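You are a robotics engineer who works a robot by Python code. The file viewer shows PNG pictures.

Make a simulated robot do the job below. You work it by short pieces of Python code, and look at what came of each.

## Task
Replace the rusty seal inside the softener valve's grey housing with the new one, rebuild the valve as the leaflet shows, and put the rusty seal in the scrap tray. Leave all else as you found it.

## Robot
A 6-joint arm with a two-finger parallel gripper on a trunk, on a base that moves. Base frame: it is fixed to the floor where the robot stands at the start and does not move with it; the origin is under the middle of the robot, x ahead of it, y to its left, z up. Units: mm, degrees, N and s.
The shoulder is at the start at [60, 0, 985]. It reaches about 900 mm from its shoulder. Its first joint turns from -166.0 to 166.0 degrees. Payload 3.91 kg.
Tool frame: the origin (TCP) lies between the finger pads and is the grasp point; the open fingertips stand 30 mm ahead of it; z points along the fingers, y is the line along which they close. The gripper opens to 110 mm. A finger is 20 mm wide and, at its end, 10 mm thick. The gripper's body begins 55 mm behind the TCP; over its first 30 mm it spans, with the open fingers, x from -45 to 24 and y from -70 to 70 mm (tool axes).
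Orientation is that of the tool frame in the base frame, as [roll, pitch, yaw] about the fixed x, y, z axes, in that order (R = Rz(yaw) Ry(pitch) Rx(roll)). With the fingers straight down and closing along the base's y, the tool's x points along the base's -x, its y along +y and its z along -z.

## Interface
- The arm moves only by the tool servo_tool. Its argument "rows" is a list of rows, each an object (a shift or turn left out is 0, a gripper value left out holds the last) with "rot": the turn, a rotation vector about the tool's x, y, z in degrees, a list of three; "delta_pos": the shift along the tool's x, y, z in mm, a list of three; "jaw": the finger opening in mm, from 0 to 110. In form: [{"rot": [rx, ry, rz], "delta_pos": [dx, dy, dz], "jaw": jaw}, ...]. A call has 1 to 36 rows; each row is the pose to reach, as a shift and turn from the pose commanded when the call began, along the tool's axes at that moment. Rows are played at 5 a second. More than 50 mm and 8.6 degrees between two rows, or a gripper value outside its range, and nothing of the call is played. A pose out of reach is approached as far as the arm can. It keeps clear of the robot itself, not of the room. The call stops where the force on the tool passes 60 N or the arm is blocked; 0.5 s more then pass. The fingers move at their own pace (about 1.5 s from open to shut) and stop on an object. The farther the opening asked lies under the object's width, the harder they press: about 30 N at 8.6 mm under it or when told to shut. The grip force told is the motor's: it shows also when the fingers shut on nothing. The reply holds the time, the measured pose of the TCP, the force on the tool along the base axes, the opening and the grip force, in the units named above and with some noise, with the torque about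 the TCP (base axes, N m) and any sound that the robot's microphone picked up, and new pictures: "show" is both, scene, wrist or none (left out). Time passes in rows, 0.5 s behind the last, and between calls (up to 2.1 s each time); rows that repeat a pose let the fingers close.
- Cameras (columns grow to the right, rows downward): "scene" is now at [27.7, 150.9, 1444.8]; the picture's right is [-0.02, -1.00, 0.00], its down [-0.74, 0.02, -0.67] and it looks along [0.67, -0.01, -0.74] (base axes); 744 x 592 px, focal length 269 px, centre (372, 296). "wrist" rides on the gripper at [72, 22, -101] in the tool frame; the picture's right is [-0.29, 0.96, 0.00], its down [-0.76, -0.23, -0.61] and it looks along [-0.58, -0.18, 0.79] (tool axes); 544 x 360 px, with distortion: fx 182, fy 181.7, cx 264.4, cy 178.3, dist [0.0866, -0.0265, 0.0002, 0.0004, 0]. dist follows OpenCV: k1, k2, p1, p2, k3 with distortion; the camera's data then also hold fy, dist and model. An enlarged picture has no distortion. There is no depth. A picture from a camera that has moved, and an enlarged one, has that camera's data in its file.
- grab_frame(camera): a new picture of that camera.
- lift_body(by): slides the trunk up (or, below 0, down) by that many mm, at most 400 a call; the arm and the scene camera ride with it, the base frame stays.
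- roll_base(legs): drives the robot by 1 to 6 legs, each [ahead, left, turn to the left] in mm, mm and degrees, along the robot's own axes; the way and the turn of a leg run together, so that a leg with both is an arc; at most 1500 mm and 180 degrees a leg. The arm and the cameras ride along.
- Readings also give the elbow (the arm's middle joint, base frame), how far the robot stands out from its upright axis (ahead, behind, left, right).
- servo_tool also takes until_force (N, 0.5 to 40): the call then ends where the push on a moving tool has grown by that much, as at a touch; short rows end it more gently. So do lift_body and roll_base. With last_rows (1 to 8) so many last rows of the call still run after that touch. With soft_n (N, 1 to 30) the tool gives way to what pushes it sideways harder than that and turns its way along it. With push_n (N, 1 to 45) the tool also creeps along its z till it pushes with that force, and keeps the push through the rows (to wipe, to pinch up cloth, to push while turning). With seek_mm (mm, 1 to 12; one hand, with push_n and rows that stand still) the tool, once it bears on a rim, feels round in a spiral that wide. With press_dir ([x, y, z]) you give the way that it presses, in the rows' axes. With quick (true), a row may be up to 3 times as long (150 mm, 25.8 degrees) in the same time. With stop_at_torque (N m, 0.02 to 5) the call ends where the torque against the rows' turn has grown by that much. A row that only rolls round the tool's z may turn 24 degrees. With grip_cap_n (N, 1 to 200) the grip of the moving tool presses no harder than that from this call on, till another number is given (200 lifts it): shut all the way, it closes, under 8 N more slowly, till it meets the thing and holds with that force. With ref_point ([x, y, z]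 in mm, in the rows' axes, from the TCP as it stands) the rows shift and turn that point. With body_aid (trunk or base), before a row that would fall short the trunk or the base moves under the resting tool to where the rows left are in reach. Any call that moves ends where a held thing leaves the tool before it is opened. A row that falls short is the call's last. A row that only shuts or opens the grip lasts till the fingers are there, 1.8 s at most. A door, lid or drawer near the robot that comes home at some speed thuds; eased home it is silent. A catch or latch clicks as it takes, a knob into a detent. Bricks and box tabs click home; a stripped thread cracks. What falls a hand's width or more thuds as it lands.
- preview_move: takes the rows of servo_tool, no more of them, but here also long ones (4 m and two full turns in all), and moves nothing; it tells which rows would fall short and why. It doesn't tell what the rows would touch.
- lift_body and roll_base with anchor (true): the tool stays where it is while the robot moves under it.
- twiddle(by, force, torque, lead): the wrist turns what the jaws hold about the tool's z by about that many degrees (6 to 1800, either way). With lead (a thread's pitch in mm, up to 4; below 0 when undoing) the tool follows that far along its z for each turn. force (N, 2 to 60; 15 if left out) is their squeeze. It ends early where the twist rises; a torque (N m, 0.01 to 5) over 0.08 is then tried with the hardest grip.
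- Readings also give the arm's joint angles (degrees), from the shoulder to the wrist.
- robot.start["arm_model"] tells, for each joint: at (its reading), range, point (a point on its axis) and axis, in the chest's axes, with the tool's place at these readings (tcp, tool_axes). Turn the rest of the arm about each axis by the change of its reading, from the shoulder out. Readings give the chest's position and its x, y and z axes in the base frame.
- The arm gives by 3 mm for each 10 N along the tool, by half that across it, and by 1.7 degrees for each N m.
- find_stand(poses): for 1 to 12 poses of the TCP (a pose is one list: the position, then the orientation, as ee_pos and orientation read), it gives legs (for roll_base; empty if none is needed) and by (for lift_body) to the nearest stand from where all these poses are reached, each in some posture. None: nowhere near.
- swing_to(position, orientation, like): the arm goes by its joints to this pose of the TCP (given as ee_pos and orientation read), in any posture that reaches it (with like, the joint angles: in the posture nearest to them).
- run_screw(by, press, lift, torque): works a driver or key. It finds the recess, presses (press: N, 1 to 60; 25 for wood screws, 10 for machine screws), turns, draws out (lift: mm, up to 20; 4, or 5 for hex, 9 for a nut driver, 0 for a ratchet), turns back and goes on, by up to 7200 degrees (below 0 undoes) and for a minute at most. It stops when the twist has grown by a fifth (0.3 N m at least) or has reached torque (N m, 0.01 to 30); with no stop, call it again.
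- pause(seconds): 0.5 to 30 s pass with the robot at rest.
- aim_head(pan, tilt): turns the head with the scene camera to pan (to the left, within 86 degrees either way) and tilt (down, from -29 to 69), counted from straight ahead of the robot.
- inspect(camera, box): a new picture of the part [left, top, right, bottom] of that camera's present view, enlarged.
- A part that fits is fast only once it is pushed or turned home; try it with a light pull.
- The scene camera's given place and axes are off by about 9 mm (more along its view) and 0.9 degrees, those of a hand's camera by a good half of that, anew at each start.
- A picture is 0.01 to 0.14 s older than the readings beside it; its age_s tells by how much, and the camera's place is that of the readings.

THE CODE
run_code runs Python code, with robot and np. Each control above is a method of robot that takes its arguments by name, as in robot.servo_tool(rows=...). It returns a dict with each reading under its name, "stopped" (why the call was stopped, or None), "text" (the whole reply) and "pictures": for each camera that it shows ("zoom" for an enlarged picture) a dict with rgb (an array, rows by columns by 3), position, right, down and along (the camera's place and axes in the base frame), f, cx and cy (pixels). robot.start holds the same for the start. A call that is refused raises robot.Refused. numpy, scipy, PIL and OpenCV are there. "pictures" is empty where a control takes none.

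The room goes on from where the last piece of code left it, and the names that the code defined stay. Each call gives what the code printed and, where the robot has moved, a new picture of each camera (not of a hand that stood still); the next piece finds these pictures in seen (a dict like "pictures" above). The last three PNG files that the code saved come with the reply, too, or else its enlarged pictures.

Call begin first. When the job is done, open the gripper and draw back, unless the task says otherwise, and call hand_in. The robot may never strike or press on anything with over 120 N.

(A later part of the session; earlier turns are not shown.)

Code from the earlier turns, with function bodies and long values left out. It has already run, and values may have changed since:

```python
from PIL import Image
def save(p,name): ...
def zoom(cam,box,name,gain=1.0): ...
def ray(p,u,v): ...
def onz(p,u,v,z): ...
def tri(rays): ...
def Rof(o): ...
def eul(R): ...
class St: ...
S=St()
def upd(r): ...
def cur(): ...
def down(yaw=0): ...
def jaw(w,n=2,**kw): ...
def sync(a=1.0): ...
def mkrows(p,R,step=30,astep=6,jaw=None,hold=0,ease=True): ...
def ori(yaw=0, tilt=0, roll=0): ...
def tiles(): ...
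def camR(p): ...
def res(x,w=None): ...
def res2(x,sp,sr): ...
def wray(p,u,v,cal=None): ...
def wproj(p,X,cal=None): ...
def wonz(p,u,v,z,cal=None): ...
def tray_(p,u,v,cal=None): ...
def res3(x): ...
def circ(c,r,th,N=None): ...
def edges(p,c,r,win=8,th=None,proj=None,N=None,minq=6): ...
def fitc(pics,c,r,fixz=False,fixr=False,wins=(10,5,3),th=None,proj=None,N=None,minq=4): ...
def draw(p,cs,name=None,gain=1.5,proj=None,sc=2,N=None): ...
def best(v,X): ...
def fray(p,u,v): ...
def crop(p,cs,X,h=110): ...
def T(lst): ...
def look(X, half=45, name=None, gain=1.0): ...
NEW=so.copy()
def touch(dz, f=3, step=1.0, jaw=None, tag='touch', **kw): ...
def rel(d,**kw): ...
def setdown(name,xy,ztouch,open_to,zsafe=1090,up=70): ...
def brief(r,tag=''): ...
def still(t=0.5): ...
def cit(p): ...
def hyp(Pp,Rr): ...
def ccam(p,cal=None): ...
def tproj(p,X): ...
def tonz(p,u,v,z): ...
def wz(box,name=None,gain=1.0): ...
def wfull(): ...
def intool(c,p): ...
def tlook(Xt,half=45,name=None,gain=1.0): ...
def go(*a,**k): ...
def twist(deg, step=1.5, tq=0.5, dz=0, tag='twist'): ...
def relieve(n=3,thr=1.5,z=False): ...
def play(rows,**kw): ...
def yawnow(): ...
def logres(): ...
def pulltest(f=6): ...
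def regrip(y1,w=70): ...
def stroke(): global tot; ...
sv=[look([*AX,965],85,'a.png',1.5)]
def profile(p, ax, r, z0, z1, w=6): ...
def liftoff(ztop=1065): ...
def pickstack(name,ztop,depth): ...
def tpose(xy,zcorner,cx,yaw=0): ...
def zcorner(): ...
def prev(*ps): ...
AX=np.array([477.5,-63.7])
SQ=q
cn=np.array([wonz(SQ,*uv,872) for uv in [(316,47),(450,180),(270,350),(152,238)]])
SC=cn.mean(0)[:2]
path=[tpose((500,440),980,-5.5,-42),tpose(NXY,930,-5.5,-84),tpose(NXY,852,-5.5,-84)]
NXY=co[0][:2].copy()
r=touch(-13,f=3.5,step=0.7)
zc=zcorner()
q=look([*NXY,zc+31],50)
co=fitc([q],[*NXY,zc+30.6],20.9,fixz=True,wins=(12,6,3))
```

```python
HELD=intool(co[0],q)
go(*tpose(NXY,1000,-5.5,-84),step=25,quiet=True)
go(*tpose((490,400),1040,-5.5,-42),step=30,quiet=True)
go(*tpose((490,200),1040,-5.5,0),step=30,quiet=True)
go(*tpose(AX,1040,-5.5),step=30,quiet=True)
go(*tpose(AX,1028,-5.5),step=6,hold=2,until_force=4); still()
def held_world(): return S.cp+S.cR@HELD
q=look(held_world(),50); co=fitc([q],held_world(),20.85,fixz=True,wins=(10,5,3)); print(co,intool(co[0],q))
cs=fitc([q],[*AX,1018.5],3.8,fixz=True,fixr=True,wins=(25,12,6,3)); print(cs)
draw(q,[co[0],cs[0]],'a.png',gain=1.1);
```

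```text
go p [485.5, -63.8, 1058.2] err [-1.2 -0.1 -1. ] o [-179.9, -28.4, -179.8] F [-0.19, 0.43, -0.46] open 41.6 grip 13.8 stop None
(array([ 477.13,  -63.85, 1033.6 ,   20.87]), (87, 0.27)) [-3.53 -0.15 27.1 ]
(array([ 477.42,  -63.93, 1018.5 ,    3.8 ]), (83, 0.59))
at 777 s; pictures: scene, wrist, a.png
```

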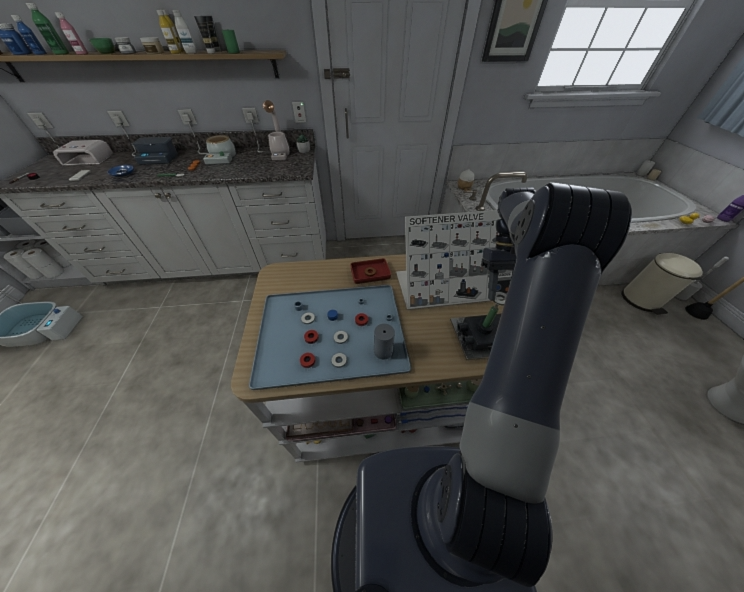

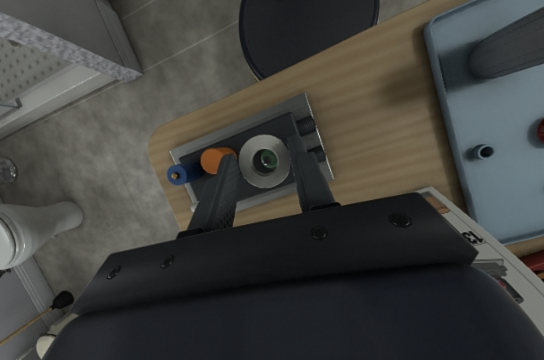

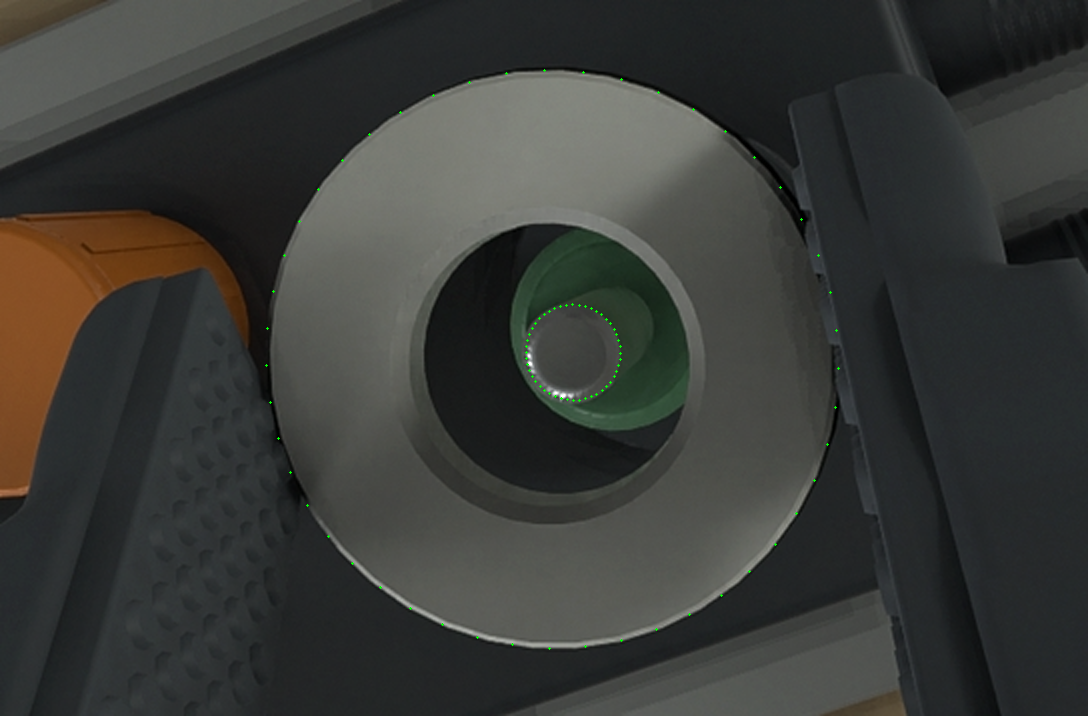

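```python
r=rel([0.3,-0.1,996-zcorner()],step=4,hold=2,until_force=4); assert not r['stopped']
q=look(held_world(),50); co=fitc([q],held_world(),20.85,fixz=True,wins=(10,5,3))
cp_=fitc([q],[*AX,990],9.75,fixz=True,fixr=True,wins=(8,5,3)); print(co,cp_)
draw(q,[co[0],cp_[0]],'a.png',gain=1.1);
d=cp_[0][:2]-co[0][:2]; print(d)
if np.linalg.norm(d)<1.2:
    r=touch(-16,f=4,step=1)
    if not r['stopped']: r=touch(926-zcorner(),f=4,step=2)
    if not r['stopped']: r=touch(-13,f=4,step=0.7)
    print(zcorner()); brief(still())
    q=look([*AX,945],80,'b.png',1.3)
    zoom('scene',[455,295,515,348],'c.png',1.8);
```

```text
go p [484.9, -63.2, 1027.1] err [-2.1  0.6 -0.1] o [-179.9, -28.0, -179.9] F [-0.01, -0.02, -0.18] open 41.6 grip 14.2 stop None
(array([ 477.43,  -63.95, 1001.6 ,   20.87]), (85, 0.27)) (array([477.77, -64.35, 990.  ,   9.75]), (47, 0.75))
[ 0.34 -0.41]
touch p [485.1, -63.9, 1011.0] err [-1.9 -0.1 -0.2] o [-179.9, -28.0, -179.9] F [0.8, 0.3, -0.8] open 41.6 grip 13.5 stop None
touch p [484.7, -62.7, 957.3] err [-2.3  1.1  0.1] o [-179.9, -28.0, -179.9] F [-0.7, -0.8, 0.3] open 41.6 grip 13.5 stop None
touch p [486.2, -63.5, 948.8] err [-0.8  0.3  0. ] o [-179.9, -28.0, -179.9] F [1.0, -0.2, -0.4] open 41.6 grip 14.0 stop stopped in row 16:(force)
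917.6168565863732
 p [486.2, -63.5, 948.9] err [-0.8  0.3  0.1] o [-179.9, -28.0, -179.9] F [-0.03, 0.08, 0.01] open 41.6 grip 13.4 stop None
at 793 s; pictures: scene, wrist, a.png, b.png, c.png
```

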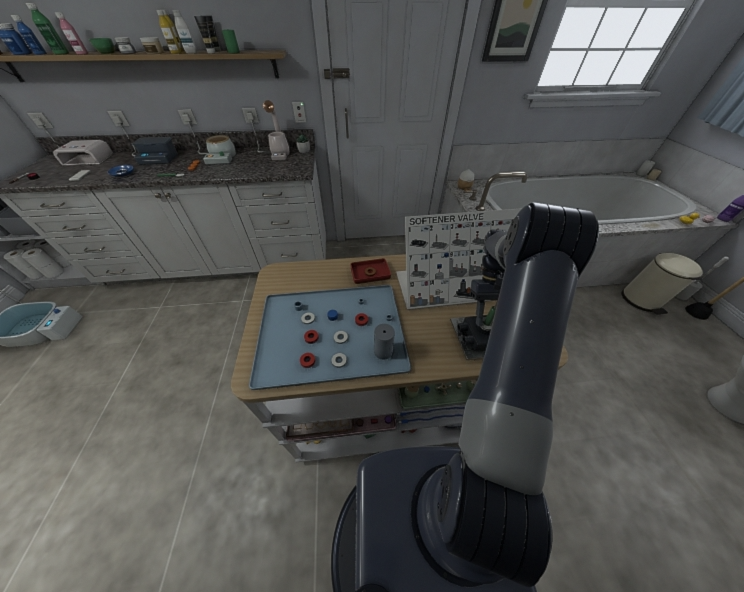

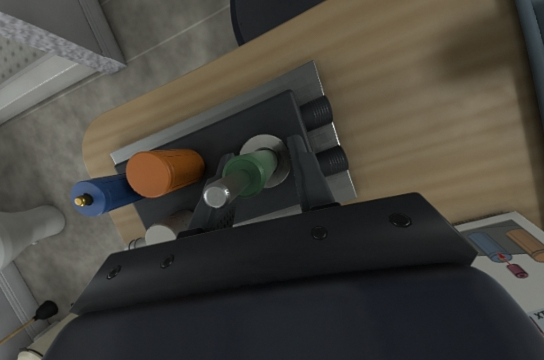

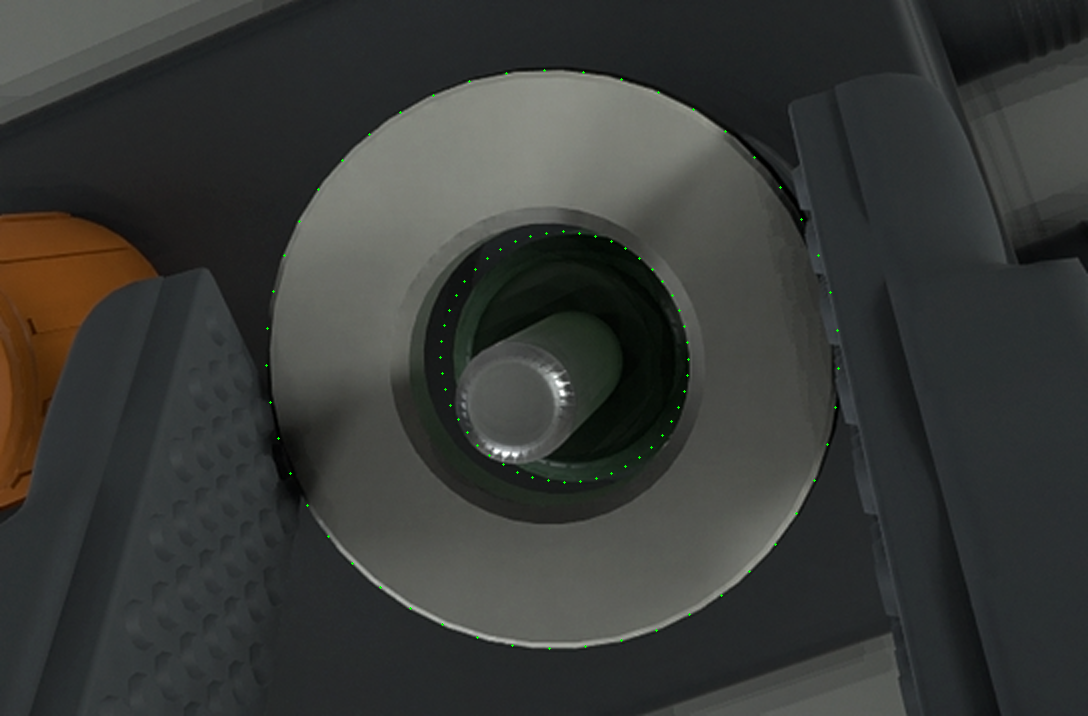

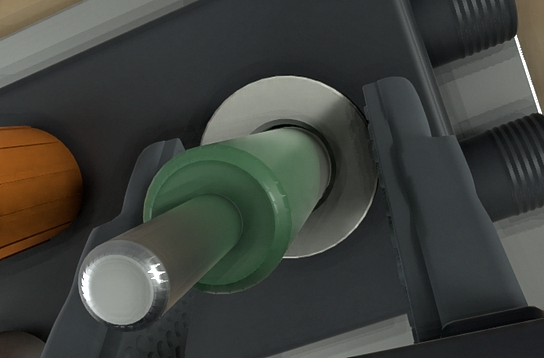

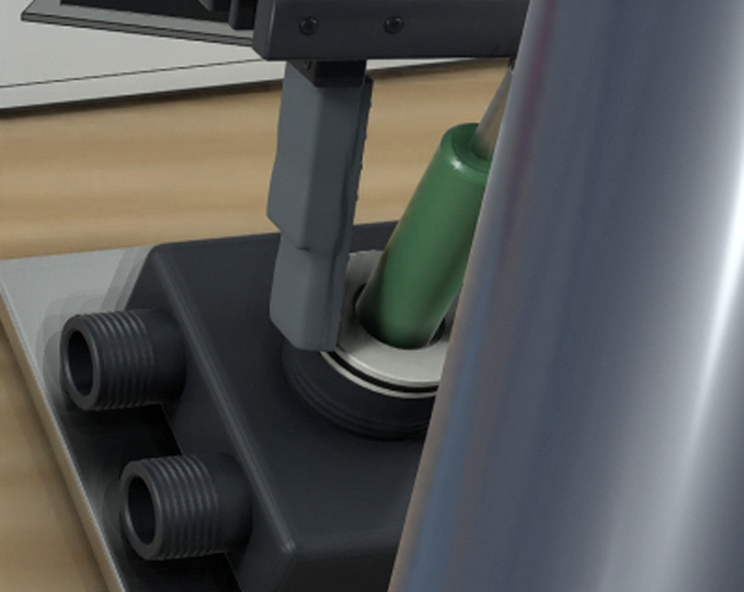

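```python
jaw(56,3)
r=touch(1040-zcorner(),f=5,step=4,tag='up'); assert not r['stopped']
go(*tpose((545,305),1040,-3),step=35,quiet=True)
go(*tpose((545,305),885,-3),step=25,hold=2); still()
q=look([545,305,868],50); co=fitc([q],[545,305,868],20.9,fixz=True,wins=(24,12,6,3)); print(co)
XY=co[0][:2].copy(); assert co[1][0]>50 and abs(co[0][3]-20.9)<0.7
r=go(*tpose(XY,862,-3),step=6,hold=2,until_force=4); assert not r['stopped']
r=touch(-12,f=3.5,step=0.7); print(zcorner()); assert r['stopped'] and abs(zcorner()-854)<2.5
rel([0,0,2.2],hold=2); jaw(0,4,grip_cap_n=16); still()
zc=zcorner(); rel([0,0,25],step=5); still()
q=look([*XY,zc+37],54); co=fitc([q],[*XY,zc+36.8],20.9,fixz=True,wins=(12,6,3)); HELD=intool(co[0],q); print(co,HELD)
draw(q,[co[0]],'a.png',gain=1.3)
go(*tpose(XY,1040,-3),step=25,quiet=True)
go(*tpose(AX,1040,-3),step=30,quiet=True)
go(*tpose(AX,1029,-3),step=6,hold=2,until_force=4); still()
q=look(held_world(),54); co=fitc([q],held_world(),20.9,fixz=True,wins=(10,5,3)); print(co,intool(co[0],q))
cs=fitc([q],[*AX,1018.5],3.8,fixz=True,fixr=True,wins=(20,12,6,3)); print(cs)
draw(q,[co[0],cs[0]],'b.png',gain=1.3);
```

```text
jaw p [486.2, -63.5, 948.6] err [-0.8  0.3 -0.2] o [-179.9, -28.0, -179.9] F [0.1, -0.15, -0.29] open 55.9 grip 0.1 stop None
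up p [484.4, -63.0, 1071.3] err [-2.6  0.8  0.1] o [-179.9, -28.0, -179.9] F [-0.2, 0.6, 0.4] open 55.9 grip 0.1 stop None
go p [553.3, 305.7, 914.8] err [-3.1  0.7 -1.4] o [-179.8, -28.0, -179.9] F [0.24, 0.07, -0.4] open 55.9 grip 0.0 stop None
(array([545.27, 304.66, 868.  ,  20.96]), (90, 0.23))
go p [555.7, 305.1, 891.7] err [-1.   0.4 -1.5] o [-179.8, -28.1, -179.9] F [-0.05, 0.02, 0.22] open 55.9 grip 0.1 stop None
touch p [554.1, 304.5, 884.4] err [-2.6 -0.2  0. ] o [-179.9, -28.1, -179.9] F [0.1, 0.2, -0.7] open 55.9 grip 0.2 stop stopped in row 14:(force)
853.2168565863733
go p [554.6, 304.1, 887.7] err [-2.1 -0.6  1.1] o [-179.8, -27.9, -179.9] F [-0.33, 0.28, -0.25] open 55.9 grip 0.0 stop None
jaw p [555.1, 303.9, 887.2] err [-1.6 -0.8  0.6] o [-179.6, -28.4, -180.0] F [-0.08, -0.08, 0.01] open 41.4 grip 14.2 stop None
go p [553.8, 304.4, 911.5] err [-2.9 -0.3 -0.1] o [-179.6, -28.4, -180.0] F [0.7, -0.6, -0.2] open 41.4 grip 14.0 stop None
(array([544.59, 304.5 , 892.22,  20.83]), (82, 0.18)) [ 1.6  -0.16 22.8 ]
go p [487.8, -62.3, 1061.7] err [-1.1  1.4  1.5] o [-179.7, -28.4, -180.0] F [0.35, 0.11, -0.21] open 41.4 grip 14.3 stop None
(array([ 476.83,  -63.86, 1040.8 ,   20.86]), (85, 0.23)) [ 1.59 -0.16 22.8 ]
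(array([ 477.32,  -63.75, 1018.5 ,    3.8 ]), (88, 0.67))
at 826 s; pictures: scene, wrist, a.png, b.png
```

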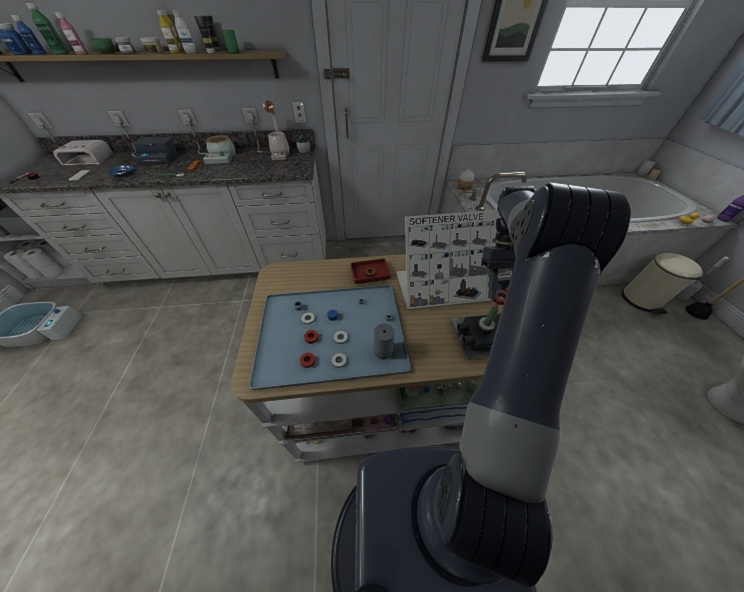

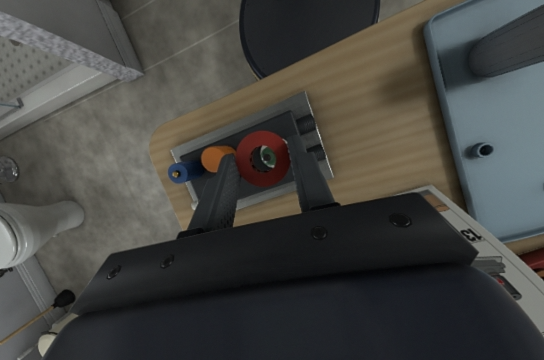

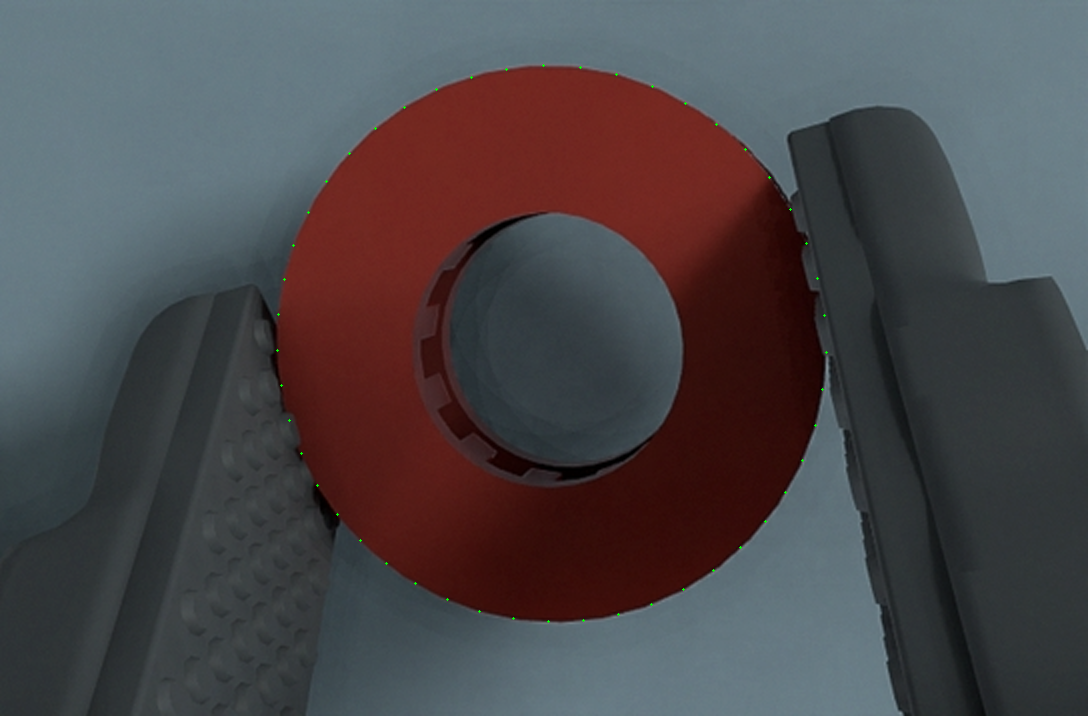

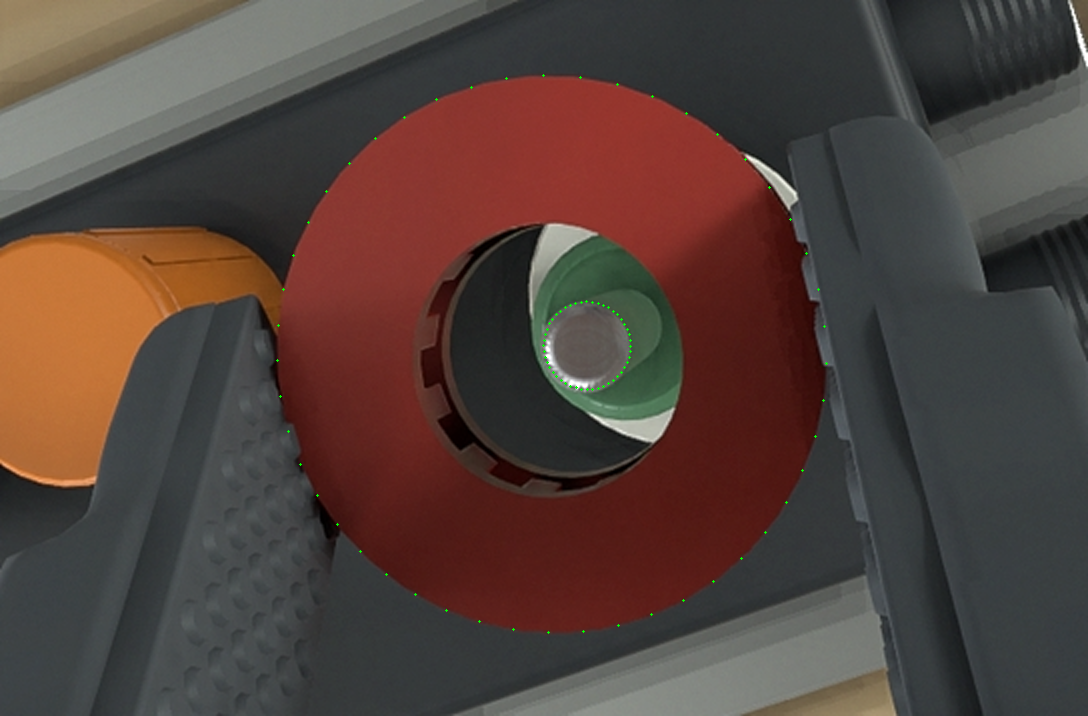

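```python
r=rel([0.55,0.1,997-zcorner()],step=4,hold=2,until_force=4); assert not r['stopped']
r=touch(-18,f=4,step=1); assert not r['stopped']
r=touch(935-zcorner(),f=4,step=2); assert not r['stopped']
r=touch(-13,f=4,step=0.7); print(zcorner()); assert r['stopped'] and abs(zcorner()-926.5)<2.5
jaw(56,3)
r=touch(1040-zcorner(),f=5,step=4,tag='up'); assert not r['stopped']
go([490,20,1085],ori(0),quiet=True)
zoom('scene',[455,285,520,345],'a.png',1.8);
```

```text
go p [488.4, -63.1, 1029.2] err [-1.1  0.5  1. ] o [-179.7, -28.4, -180.0] F [0.24, 0.22, 0.02] open 41.4 grip 14.1 stop None
touch p [488.0, -62.1, 1011.5] err [-1.5  1.5  1.3] o [-179.7, -28.4, -180.0] F [0.2, -0.1, -0.3] open 41.4 grip 14.0 stop None
touch p [488.8, -62.9, 967.9] err [-0.7  0.7  1.7] o [-179.7, -28.4, -180.0] F [1.1, -0.1, -0.5] open 41.4 grip 13.9 stop None
touch p [488.7, -62.6, 956.9] err [-0.8  1.   0. ] o [-179.7, -28.4, -180.0] F [0.9, -0.3, 0.6] open 41.4 grip 13.7 stop stopped in row 19:(force)
925.7168565863733
jaw p [488.7, -62.7, 956.8] err [-0.8  0.9 -0.1] o [-179.7, -28.4, -180.0] F [0.18, 0.04, -0.05] open 55.3 grip 0.1 stop None
up p [489.1, -62.6, 1070.5] err [-0.4  1.  -0.7] o [-179.7, -28.4, -180.0] F [-0.9, -0.1, 0.2] open 55.3 grip 0.0 stop None
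at 850 s; pictures: scene, wrist, a.png
```

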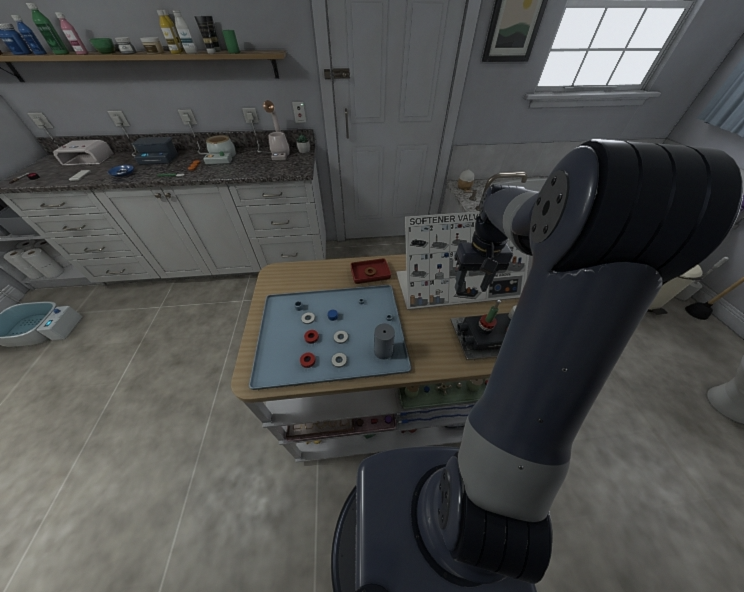

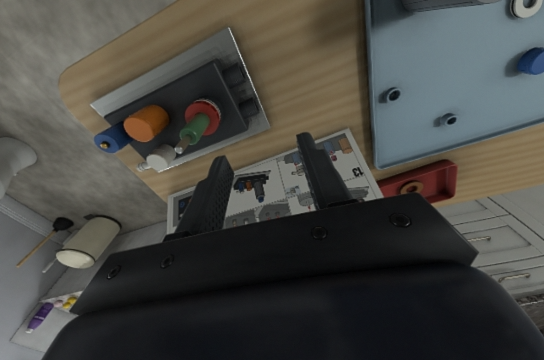

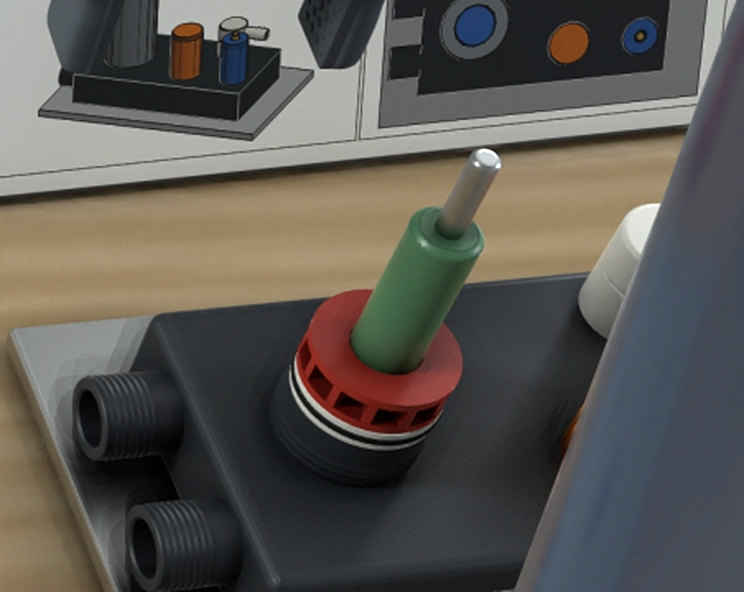

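```python
def pick_t(xy,kind,yaw=0,img=None):
    global HELD
    th,cx,lift={'seal':(6.9,-5.5,1.3),'spacer':(14,-3,2.2)}[kind]
    assert prev(tpose(xy,1030,cx,yaw),tpose(xy,851,cx,yaw))
    if abs(yaw)>1: go(*tpose((500,350),1040,cx,yaw/2),step=35,jaw=56,quiet=True)
    go(*tpose(xy,1030,cx,yaw),step=35,jaw=56,quiet=True)
    go(*tpose(xy,885,cx,yaw),step=25,hold=2,quiet=True); still()
    q=look([*xy,854+th],50); co=fitc([q],[*xy,854+th],20.9,fixz=True,wins=(36,24,12,6,3)); print('found',co)
    XY=co[0][:2].copy(); assert co[1][0]>50 and abs(co[0][3]-20.9)<0.7 and co[1][1]<0.7
    r=go(*tpose(XY,861,cx,yaw),step=6,hold=2,until_force=4,quiet=True); assert not r['stopped']
    r=touch(-12,f=3.5,step=0.7); assert r['stopped'] and abs(zcorner()-854)<2.8
    rel([0,0,lift],hold=2,quiet=True); jaw(0,4,grip_cap_n=16); still(); assert 39<S.r['opening']<43
    zc=zcorner(); rel([0,0,25],step=5,quiet=True); still()
    z=zc+25-lift+th; q=look([*XY,z],54); co=fitc([q],[*XY,z],20.9,fixz=True,wins=(12,6,3)); HELD=intool(co[0],q); print('held',co,HELD)
    assert co[1][0]>50 and abs(co[0][3]-20.9)<0.6 and co[1][1]<0.7
    go(*tpose(XY,1040,cx,yaw),step=25,quiet=True)
    if abs(yaw)>1: go(*tpose((500,350),1040,cx,yaw/2),step=30,quiet=True); go(*tpose((490,200),1040,cx,0),step=30,quiet=True)
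    go(*tpose(AX,1040,cx),step=30,quiet=True)
    go(*tpose(AX,1029,cx),step=6,hold=2,until_force=4,quiet=True); still()
    q=look(held_world(),54); co=fitc([q],held_world(),20.9,fixz=True,wins=(10,5,3))
    cs=fitc([q],[*AX,1018.5],3.8,fixz=True,fixr=True,wins=(20,12,6,3)); d=cs[0][:2]-co[0][:2]; print('over rod',co,cs,d)
    if img: draw(q,[co[0],cs[0]],img,gain=1.2,sc=1)
    return d
def place_t(d,zbot,kind):
    lift={'seal':1.3,'spacer':2.2}[kind]; assert np.linalg.norm(d)<2
    r=rel([d[0],d[1],997-zcorner()],step=4,hold=2,until_force=4,quiet=True); assert not r['stopped']
    zend=zbot+lift
    if zend<972:
        r=touch(-18,f=4,step=1); assert not r['stopped']
        if zcorner()>zend+9:
            r=touch(zend+7-zcorner(),f=4,step=2); assert not r['stopped']
    r=touch(zend-5-zcorner(),f=4,step=0.8); print('seated at',zcorner()-lift,'expected',zbot); assert r['stopped'] and abs(zcorner()-zend)<2.8
    jaw(56,3)
    r=touch(1040-zcorner(),f=5,step=4,tag='up'); assert not r['stopped']
d=pick_t((555,480),'seal',-90,'a.png')
place_t(d,938.2,'seal')
go(*tpose((490,60),1040,-3),quiet=True)
zoom('scene',[455,285,520,345],'b.png',1.8);
```

```text
every row is in reach
found (array([556.46, 478.92, 860.9 ,  21.  ]), (90, 0.22))
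touch p [553.8, 470.1, 885.6] err [-2.7  0.4  0. ] o [-179.8, -27.8, 90.0] F [0.1, 0.3, 1.3] open 55.3 grip 0.0 stop stopped in row 13:(force)
jaw p [553.8, 468.5, 887.5] err [-2.7 -1.2  0.6] o [-179.9, -27.9, 90.0] F [-0.11, 0.16, 0.51] open 41.4 grip 14.9 stop None
held (array([556.38, 479.55, 886.32,  20.81]), (86, 0.32)) [-3.3  -0.08 27.22]
over rod (array([ 476.96,  -63.79, 1034.6 ,   20.85]), (86, 0.26)) (array([ 477.96,  -63.01, 1018.5 ,    3.8 ]), (89, 0.55)) [1.01 0.78]
touch p [486.6, -63.2, 1010.9] err [-1.1 -0.3  0.7] o [-179.8, -28.3, -179.7] F [0.1, 0.0, 0.3] open 41.4 grip 14.0 stop None
touch p [487.7, -63.3, 976.4] err [-0.  -0.4 -1.3] o [-179.8, -28.4, -179.7] F [-0.5, 0.1, 0.5] open 41.4 grip 14.3 stop None
touch p [486.7, -64.3, 971.2] err [-1.  -1.4  0. ] o [-179.8, -28.3, -179.7] F [0.5, 1.1, -1.1] open 41.4 grip 14.6 stop stopped in row 12:(force)
seated at 938.7168565863734 expected 938.2
jaw p [486.8, -64.3, 970.9] err [-0.9 -1.4 -0.3] o [-179.8, -28.4, -179.7] F [-0.12, 0.17, -0.14] open 56.4 grip 0.0 stop None
up p [487.2, -62.3, 1071.6] err [-0.5  0.6  0.4] o [-179.8, -28.1, -179.8] F [0.1, 0.6, -0.1] open 56.4 grip 0.0 stop None
at 903 s; pictures: scene, wrist, a.png, b.png
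```

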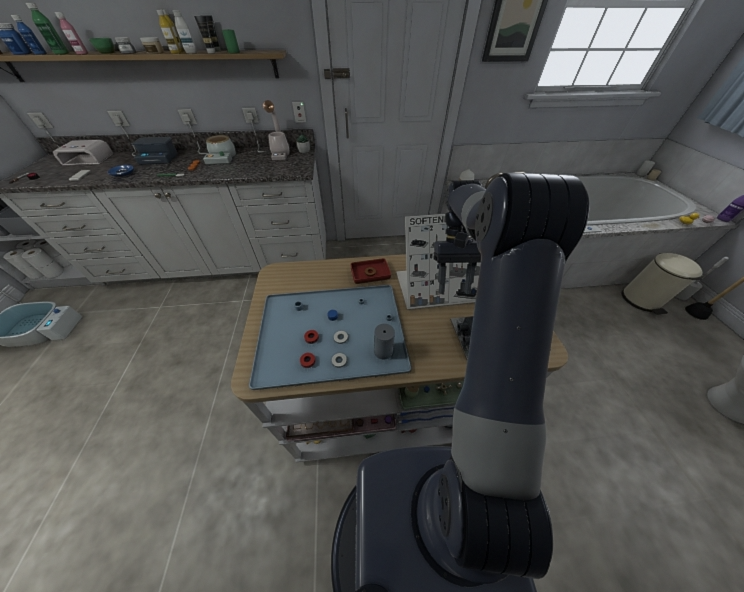

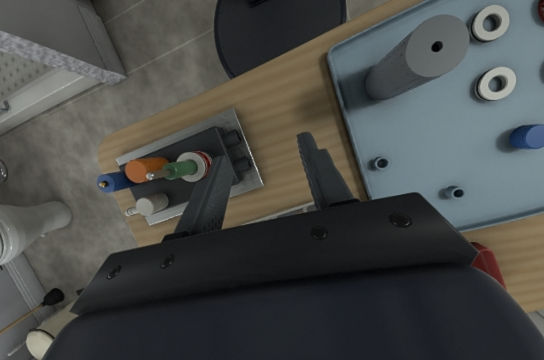

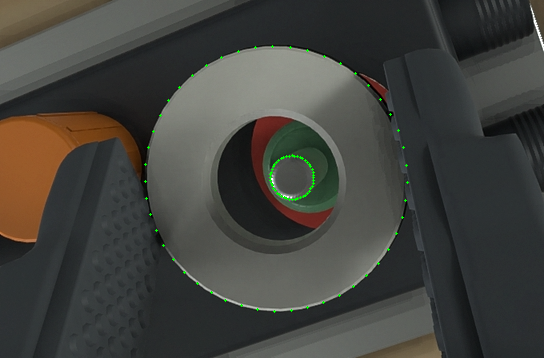

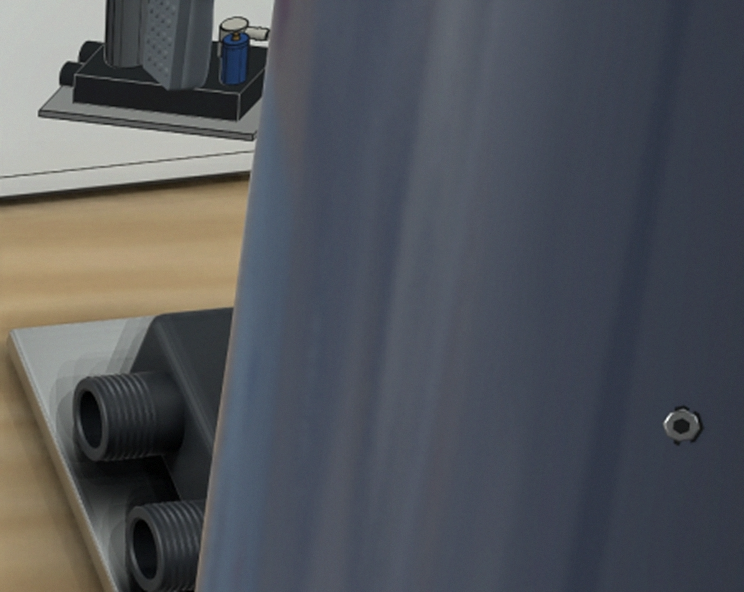

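```python
d=pick_t((480,460),'spacer',0,'a.png')
place_t(d,945.8,'spacer')
d=pick_t((480,370),'seal',0,'b.png')
zoom('scene',[455,280,520,340],'c.png',1.8);
place_t(d,959.8,'seal')
```

```text
every row is in reach
found (array([481.25, 457.77, 868.  ,  21.03]), (89, 0.24))
touch p [490.9, 456.6, 886.0] err [-1.8 -1.2  0. ] o [-179.8, -28.1, -179.8] F [0.0, 0.8, -0.1] open 56.4 grip 0.2 stop stopped in row 12:(force)
jaw p [491.7, 458.5, 888.0] err [-1.   0.7 -0.2] o [-179.9, -28.2, -179.8] F [-0.01, 0.1, 0.24] open 41.5 grip 14.3 stop None
held (array([482.05, 457.72, 893.82,  20.73]), (84, 0.23)) [ 0.29 -0.04 22.11]
over rod (array([ 478.33,  -63.74, 1040.8 ,   20.77]), (86, 0.25)) (array([ 476.92,  -63.82, 1018.5 ,    3.8 ]), (77, 0.57)) [-1.4  -0.08]
touch p [486.6, -63.8, 1009.9] err [-0.9 -0.  -0.3] o [-180.0, -28.2, -179.8] F [0.9, -0.8, -0.3] open 41.5 grip 14.4 stop None
touch p [486.3, -64.4, 986.2] err [-1.2 -0.6  0. ] o [-180.0, -28.2, -179.8] F [-0.7, 0.4, 0.2] open 41.5 grip 14.6 stop None
touch p [485.7, -62.6, 978.9] err [-1.8  1.2  0. ] o [-180.0, -28.2, -179.8] F [-0.3, -0.5, -0.4] open 41.5 grip 14.5 stop stopped in row 11:(force)
seated at 945.5168565863733 expected 945.8
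jaw p [485.7, -62.7, 978.4] err [-1.8  1.1 -0.5] o [180.0, -28.3, -179.7] F [0.09, 0.17, 0.13] open 55.6 grip 0.1 stop None
up p [486.4, -62.5, 1072.7] err [-1.1  1.3  1.5] o [180.0, -28.3, -179.6] F [0.2, 0.3, 0.0] open 55.6 grip 0.1 stop None
every row is in reach
found (array([480.67, 368.45, 860.9 ,  20.96]), (90, 0.25))
touch p [487.8, 369.1, 885.1] err [-2.1  0.7  0. ] o [180.0, -28.3, -179.7] F [0.3, -0.2, 0.4] open 55.6 grip 0.1 stop stopped in row 15:(force)
jaw p [488.3, 368.6, 886.4] err [-1.6  0.2  0. ] o [-179.6, -28.1, -179.9] F [-0.13, -0.04, 0.13] open 41.4 grip 13.7 stop None
held (array([480.19, 368.58, 885.82,  20.84]), (84, 0.53)) [-3.44  0.13 27.14]
over rod (array([ 476.95,  -63.85, 1034.6 ,   20.9 ]), (86, 0.25)) (array([ 476.88,  -64.27, 1018.5 ,    3.8 ]), (83, 0.49)) [-0.07 -0.42]
touch p [486.1, -63.4, 1010.3] err [-0.6  0.7  0.1] o [-179.7, -28.3, -179.8] F [0.1, -0.4, 0.2] open 41.4 grip 13.9 stop None
touch p [485.0, -62.7, 999.3] err [-1.7  1.4  0. ] o [-179.7, -28.3, -179.8] F [0.3, 0.2, 0.0] open 41.4 grip 13.6 stop None
touch p [486.5, -64.3, 993.1] err [-0.2 -0.2  0. ] o [-179.7, -28.3, -179.8] F [0.2, 0.3, 0.9] open 41.4 grip 13.6 stop stopped in row 13:(force)
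seated at 960.6168565863734 expected 959.8
jaw p [486.1, -65.3, 991.8] err [-0.6 -1.2 -1.3] o [-179.7, -28.3, -179.8] F [-0.13, -0.04, 0.05] open 55.4 grip 0.0 stop None
up p [485.8, -64.8, 1070.4] err [-0.9 -0.7 -0.8] o [-179.7, -28.3, -179.8] F [0.1, 0.4, 0.5] open 55.4 grip 0.0 stop None
at 990 s; pictures: scene, wrist, a.png, b.png, c.png
```

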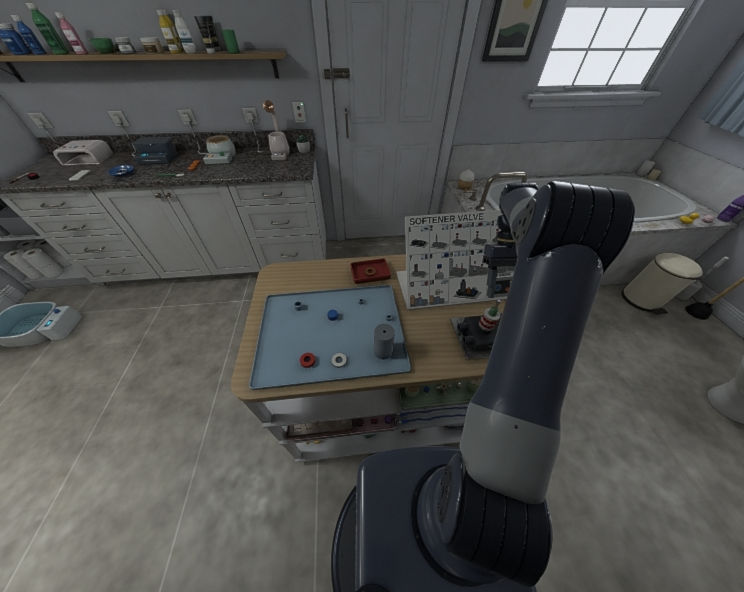

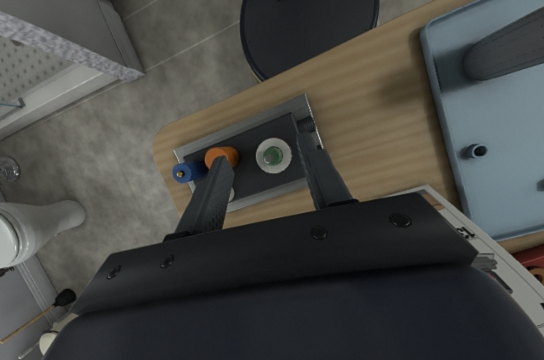

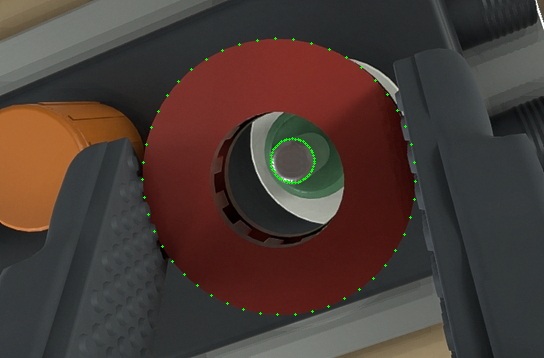

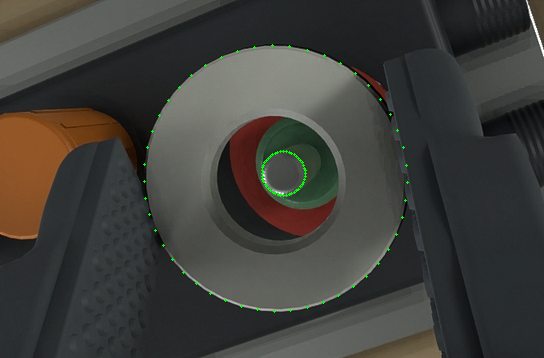

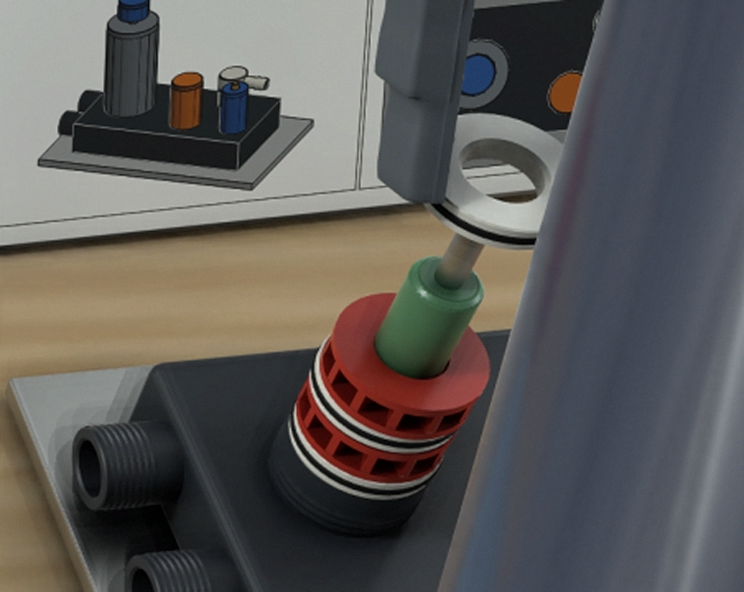

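```python
d=pick_t((401,458),'spacer',0)
place_t(d,967.3,'spacer')
d=pick_t((400,368.5),'seal',0)
place_t(d,981.4,'seal')
go([440,-63,1090],ori(0,5),quiet=True)
p_=[405,-63,1005]
if prev((p_,ori(0,42))):
    go([410,-63,1080],ori(0,20),quiet=True)
    go(p_,ori(0,42),hold=2); still()
    sv2=[look([*AX,965],85,'a.png',1.5),look([*AX,935],42),look([*AX,995],50)]
    Image.fromarray(np.hstack([profile(sv[0],[478.4,-63],21.2,895,1000)]+[profile(p,AX,21.2,895,1000) for p in sv2[:2]])).save('b.png')
```

```text
every row is in reach
found (array([401.72, 459.06, 868.  ,  21.05]), (90, 0.25))
touch p [410.5, 458.9, 886.3] err [-2.7 -0.2  0. ] o [-179.7, -28.2, -179.9] F [0.5, 1.0, -0.9] open 55.4 grip 0.1 stop stopped in row 10:(force)
jaw p [410.5, 459.3, 888.0] err [-2.7  0.2 -0.5] o [-179.8, -28.1, -179.9] F [-0.06, 0.03, 0.12] open 41.7 grip 15.0 stop None
held (array([401.67, 459.03, 894.12,  20.71]), (89, 0.24)) [ 1.04 -0.03 22.51]
over rod (array([ 477.49,  -63.72, 1040.8 ,   20.74]), (86, 0.26)) (array([ 476.33,  -63.7 , 1018.5 ,    3.8 ]), (58, 0.83)) [-1.16  0.03]
touch p [487.2, -63.4, 1009.2] err [-0.6  0.3 -1. ] o [-179.8, -28.1, -179.8] F [-0.1, 0.8, -0.5] open 41.7 grip 14.5 stop None
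touch p [487.4, -62.4, 1005.8] err [-0.4  1.3 -1.9] o [-179.8, -28.1, -179.8] F [-0.4, 0.2, 0.1] open 41.7 grip 14.9 stop None
touch p [488.1, -63.6, 1001.6] err [0.3 0.1 0. ] o [-179.8, -28.1, -179.8] F [0.6, 0.5, -0.1] open 41.7 grip 14.9 stop stopped in row 11:(force)
seated at 968.2168565863733 expected 967.3
jaw p [487.1, -64.1, 1000.0] err [-0.7 -0.4 -1.6] o [-179.8, -28.2, -179.8] F [0.18, 0.05, 0.07] open 55.3 grip 0.1 stop None
up p [487.4, -64.0, 1069.6] err [-0.4 -0.3 -1.6] o [-179.8, -28.2, -179.8] F [0.0, 0.7, -0.4] open 55.3 grip 0.0 stop None
every row is in reach
found (array([401.06, 368.63, 860.9 ,  20.99]), (90, 0.24))
touch p [408.3, 368.5, 884.7] err [-2.  -0.1  0. ] o [-179.8, -28.2, -179.9] F [-0.7, -0.1, -0.2] open 55.3 grip 0.2 stop stopped in row 13:(force)
jaw p [408.9, 369.2, 886.6] err [-1.4  0.6  0.6] o [-179.8, -28.1, -179.9] F [0.01, 0.07, -0.26] open 41.6 grip 13.5 stop None
held (array([401.09, 368.7 , 885.42,  20.8 ]), (86, 0.91)) [-3.89  0.07 26.91]
Traceback (most recent call last):
  File "code76", line 4, in <module>
    d=pick_t((400,368.5),'seal',0)
  File "code74", line 16, in pick_t
    assert co[1][0]>50 and abs(co[0][3]-20.9)<0.6 and co[1][1]<0.7
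           ^^^^^^^^^^^^^^^^^^^^^^^^^^^^^^^^^^^^^^^^^^^^^^^^^^^^^^^
AssertionError
at 1049 s; pictures: scene, wrist, 926_zoom.png, 938_zoom.png, 947_zoom.png
```

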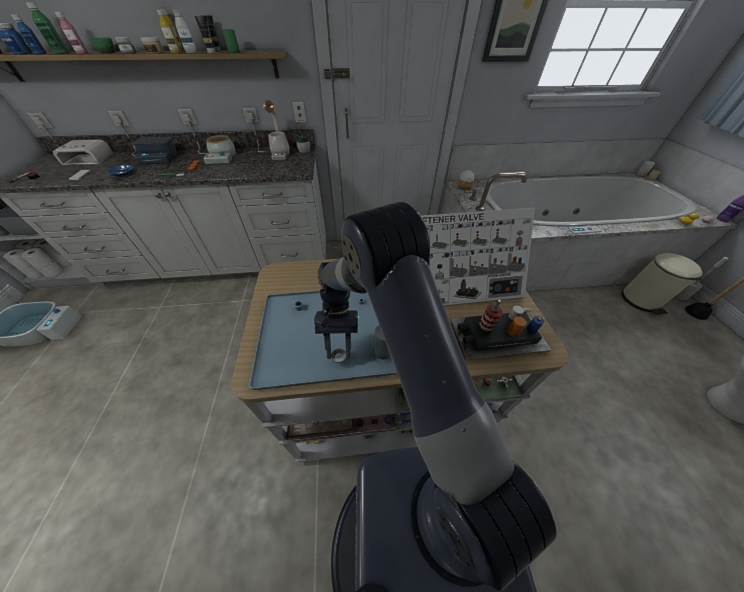

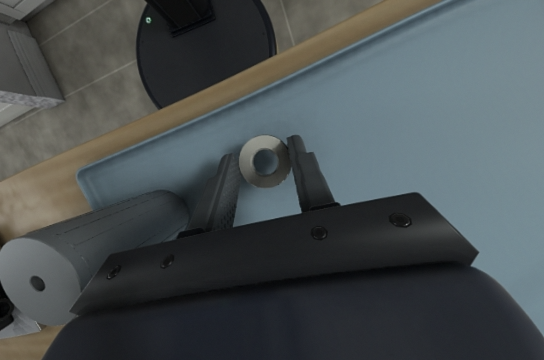

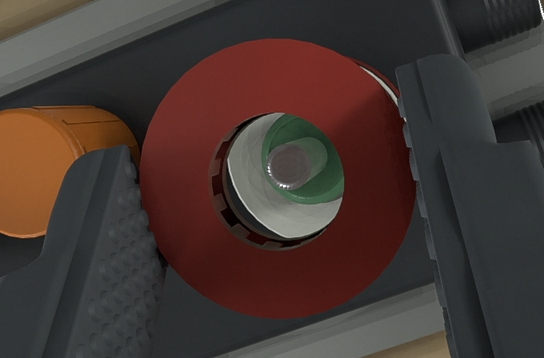

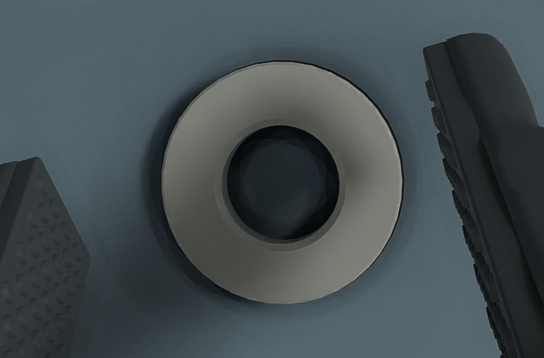

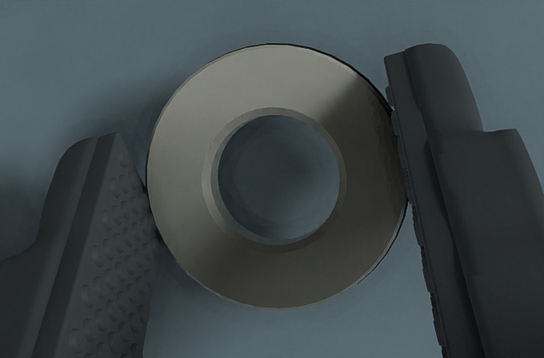

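```python
cx=-5.5
go(*tpose((401,368.6),1040,cx),step=25,quiet=True)
go(*tpose(AX,1040,cx),step=30,quiet=True)
go(*tpose(AX,1029,cx),step=6,hold=2,until_force=4,quiet=True); still()
q=look(held_world(),54); co=fitc([q],held_world(),20.9,fixz=True,wins=(10,5,3))
cs=fitc([q],[*AX,1018.5],3.8,fixz=True,fixr=True,wins=(20,12,6,3)); d=cs[0][:2]-co[0][:2]; print('over rod',co,cs,d)
draw(q,[co[0],cs[0]],'c.png',gain=1.2,sc=1)
assert co[1][1]<0.6
place_t(d,981.4,'seal')
go([440,-63,1090],ori(0,5),quiet=True)
p_=[405,-63,1005]
if prev((p_,ori(0,42))):
    go([410,-63,1080],ori(0,20),quiet=True)
    go(p_,ori(0,42),hold=2); still()
    sv2=[look([*AX,965],85,'a.png',1.5),look([*AX,935],42),look([*AX,995],50)]
    Image.fromarray(np.hstack([profile(sv[0],[478.4,-63],21.2,895,1000)]+[profile(p,AX,21.2,895,1000) for p in sv2[:2]])).save('b.png')
```

```text
over rod (array([ 477.64,  -63.88, 1034.6 ,   20.94]), (87, 0.27)) (array([ 476.27,  -63.82, 1018.5 ,    3.8 ]), (84, 0.68)) [-1.37  0.06]
touch p [485.3, -62.8, 1013.9] err [-0.1  0.8  0. ] o [-179.9, -28.1, -179.9] F [-0.4, 0.4, -1.0] open 41.6 grip 13.8 stop stopped in row 24:(force)
seated at 981.4168565863733 expected 981.4
jaw p [485.3, -62.9, 1014.2] err [-0.1  0.7  0.3] o [-179.9, -28.2, -179.9] F [-0.11, -0.15, 0.22] open 55.5 grip 0.0 stop None
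up p [485.1, -63.8, 1070.7] err [-0.3 -0.2 -0.5] o [-179.9, -28.1, -179.9] F [-0.6, -0.2, -0.1] open 55.5 grip 0.1 stop None
every row is in reach
go p [402.8, -61.6, 1005.0] err [-2.2  1.4  0. ] o [179.8, 41.7, -179.9] F [0.13, -0.02, 0.29] open 55.5 grip 0.1 stop None
at 1075 s; pictures: scene, wrist, c.png, a.png, b.png
```

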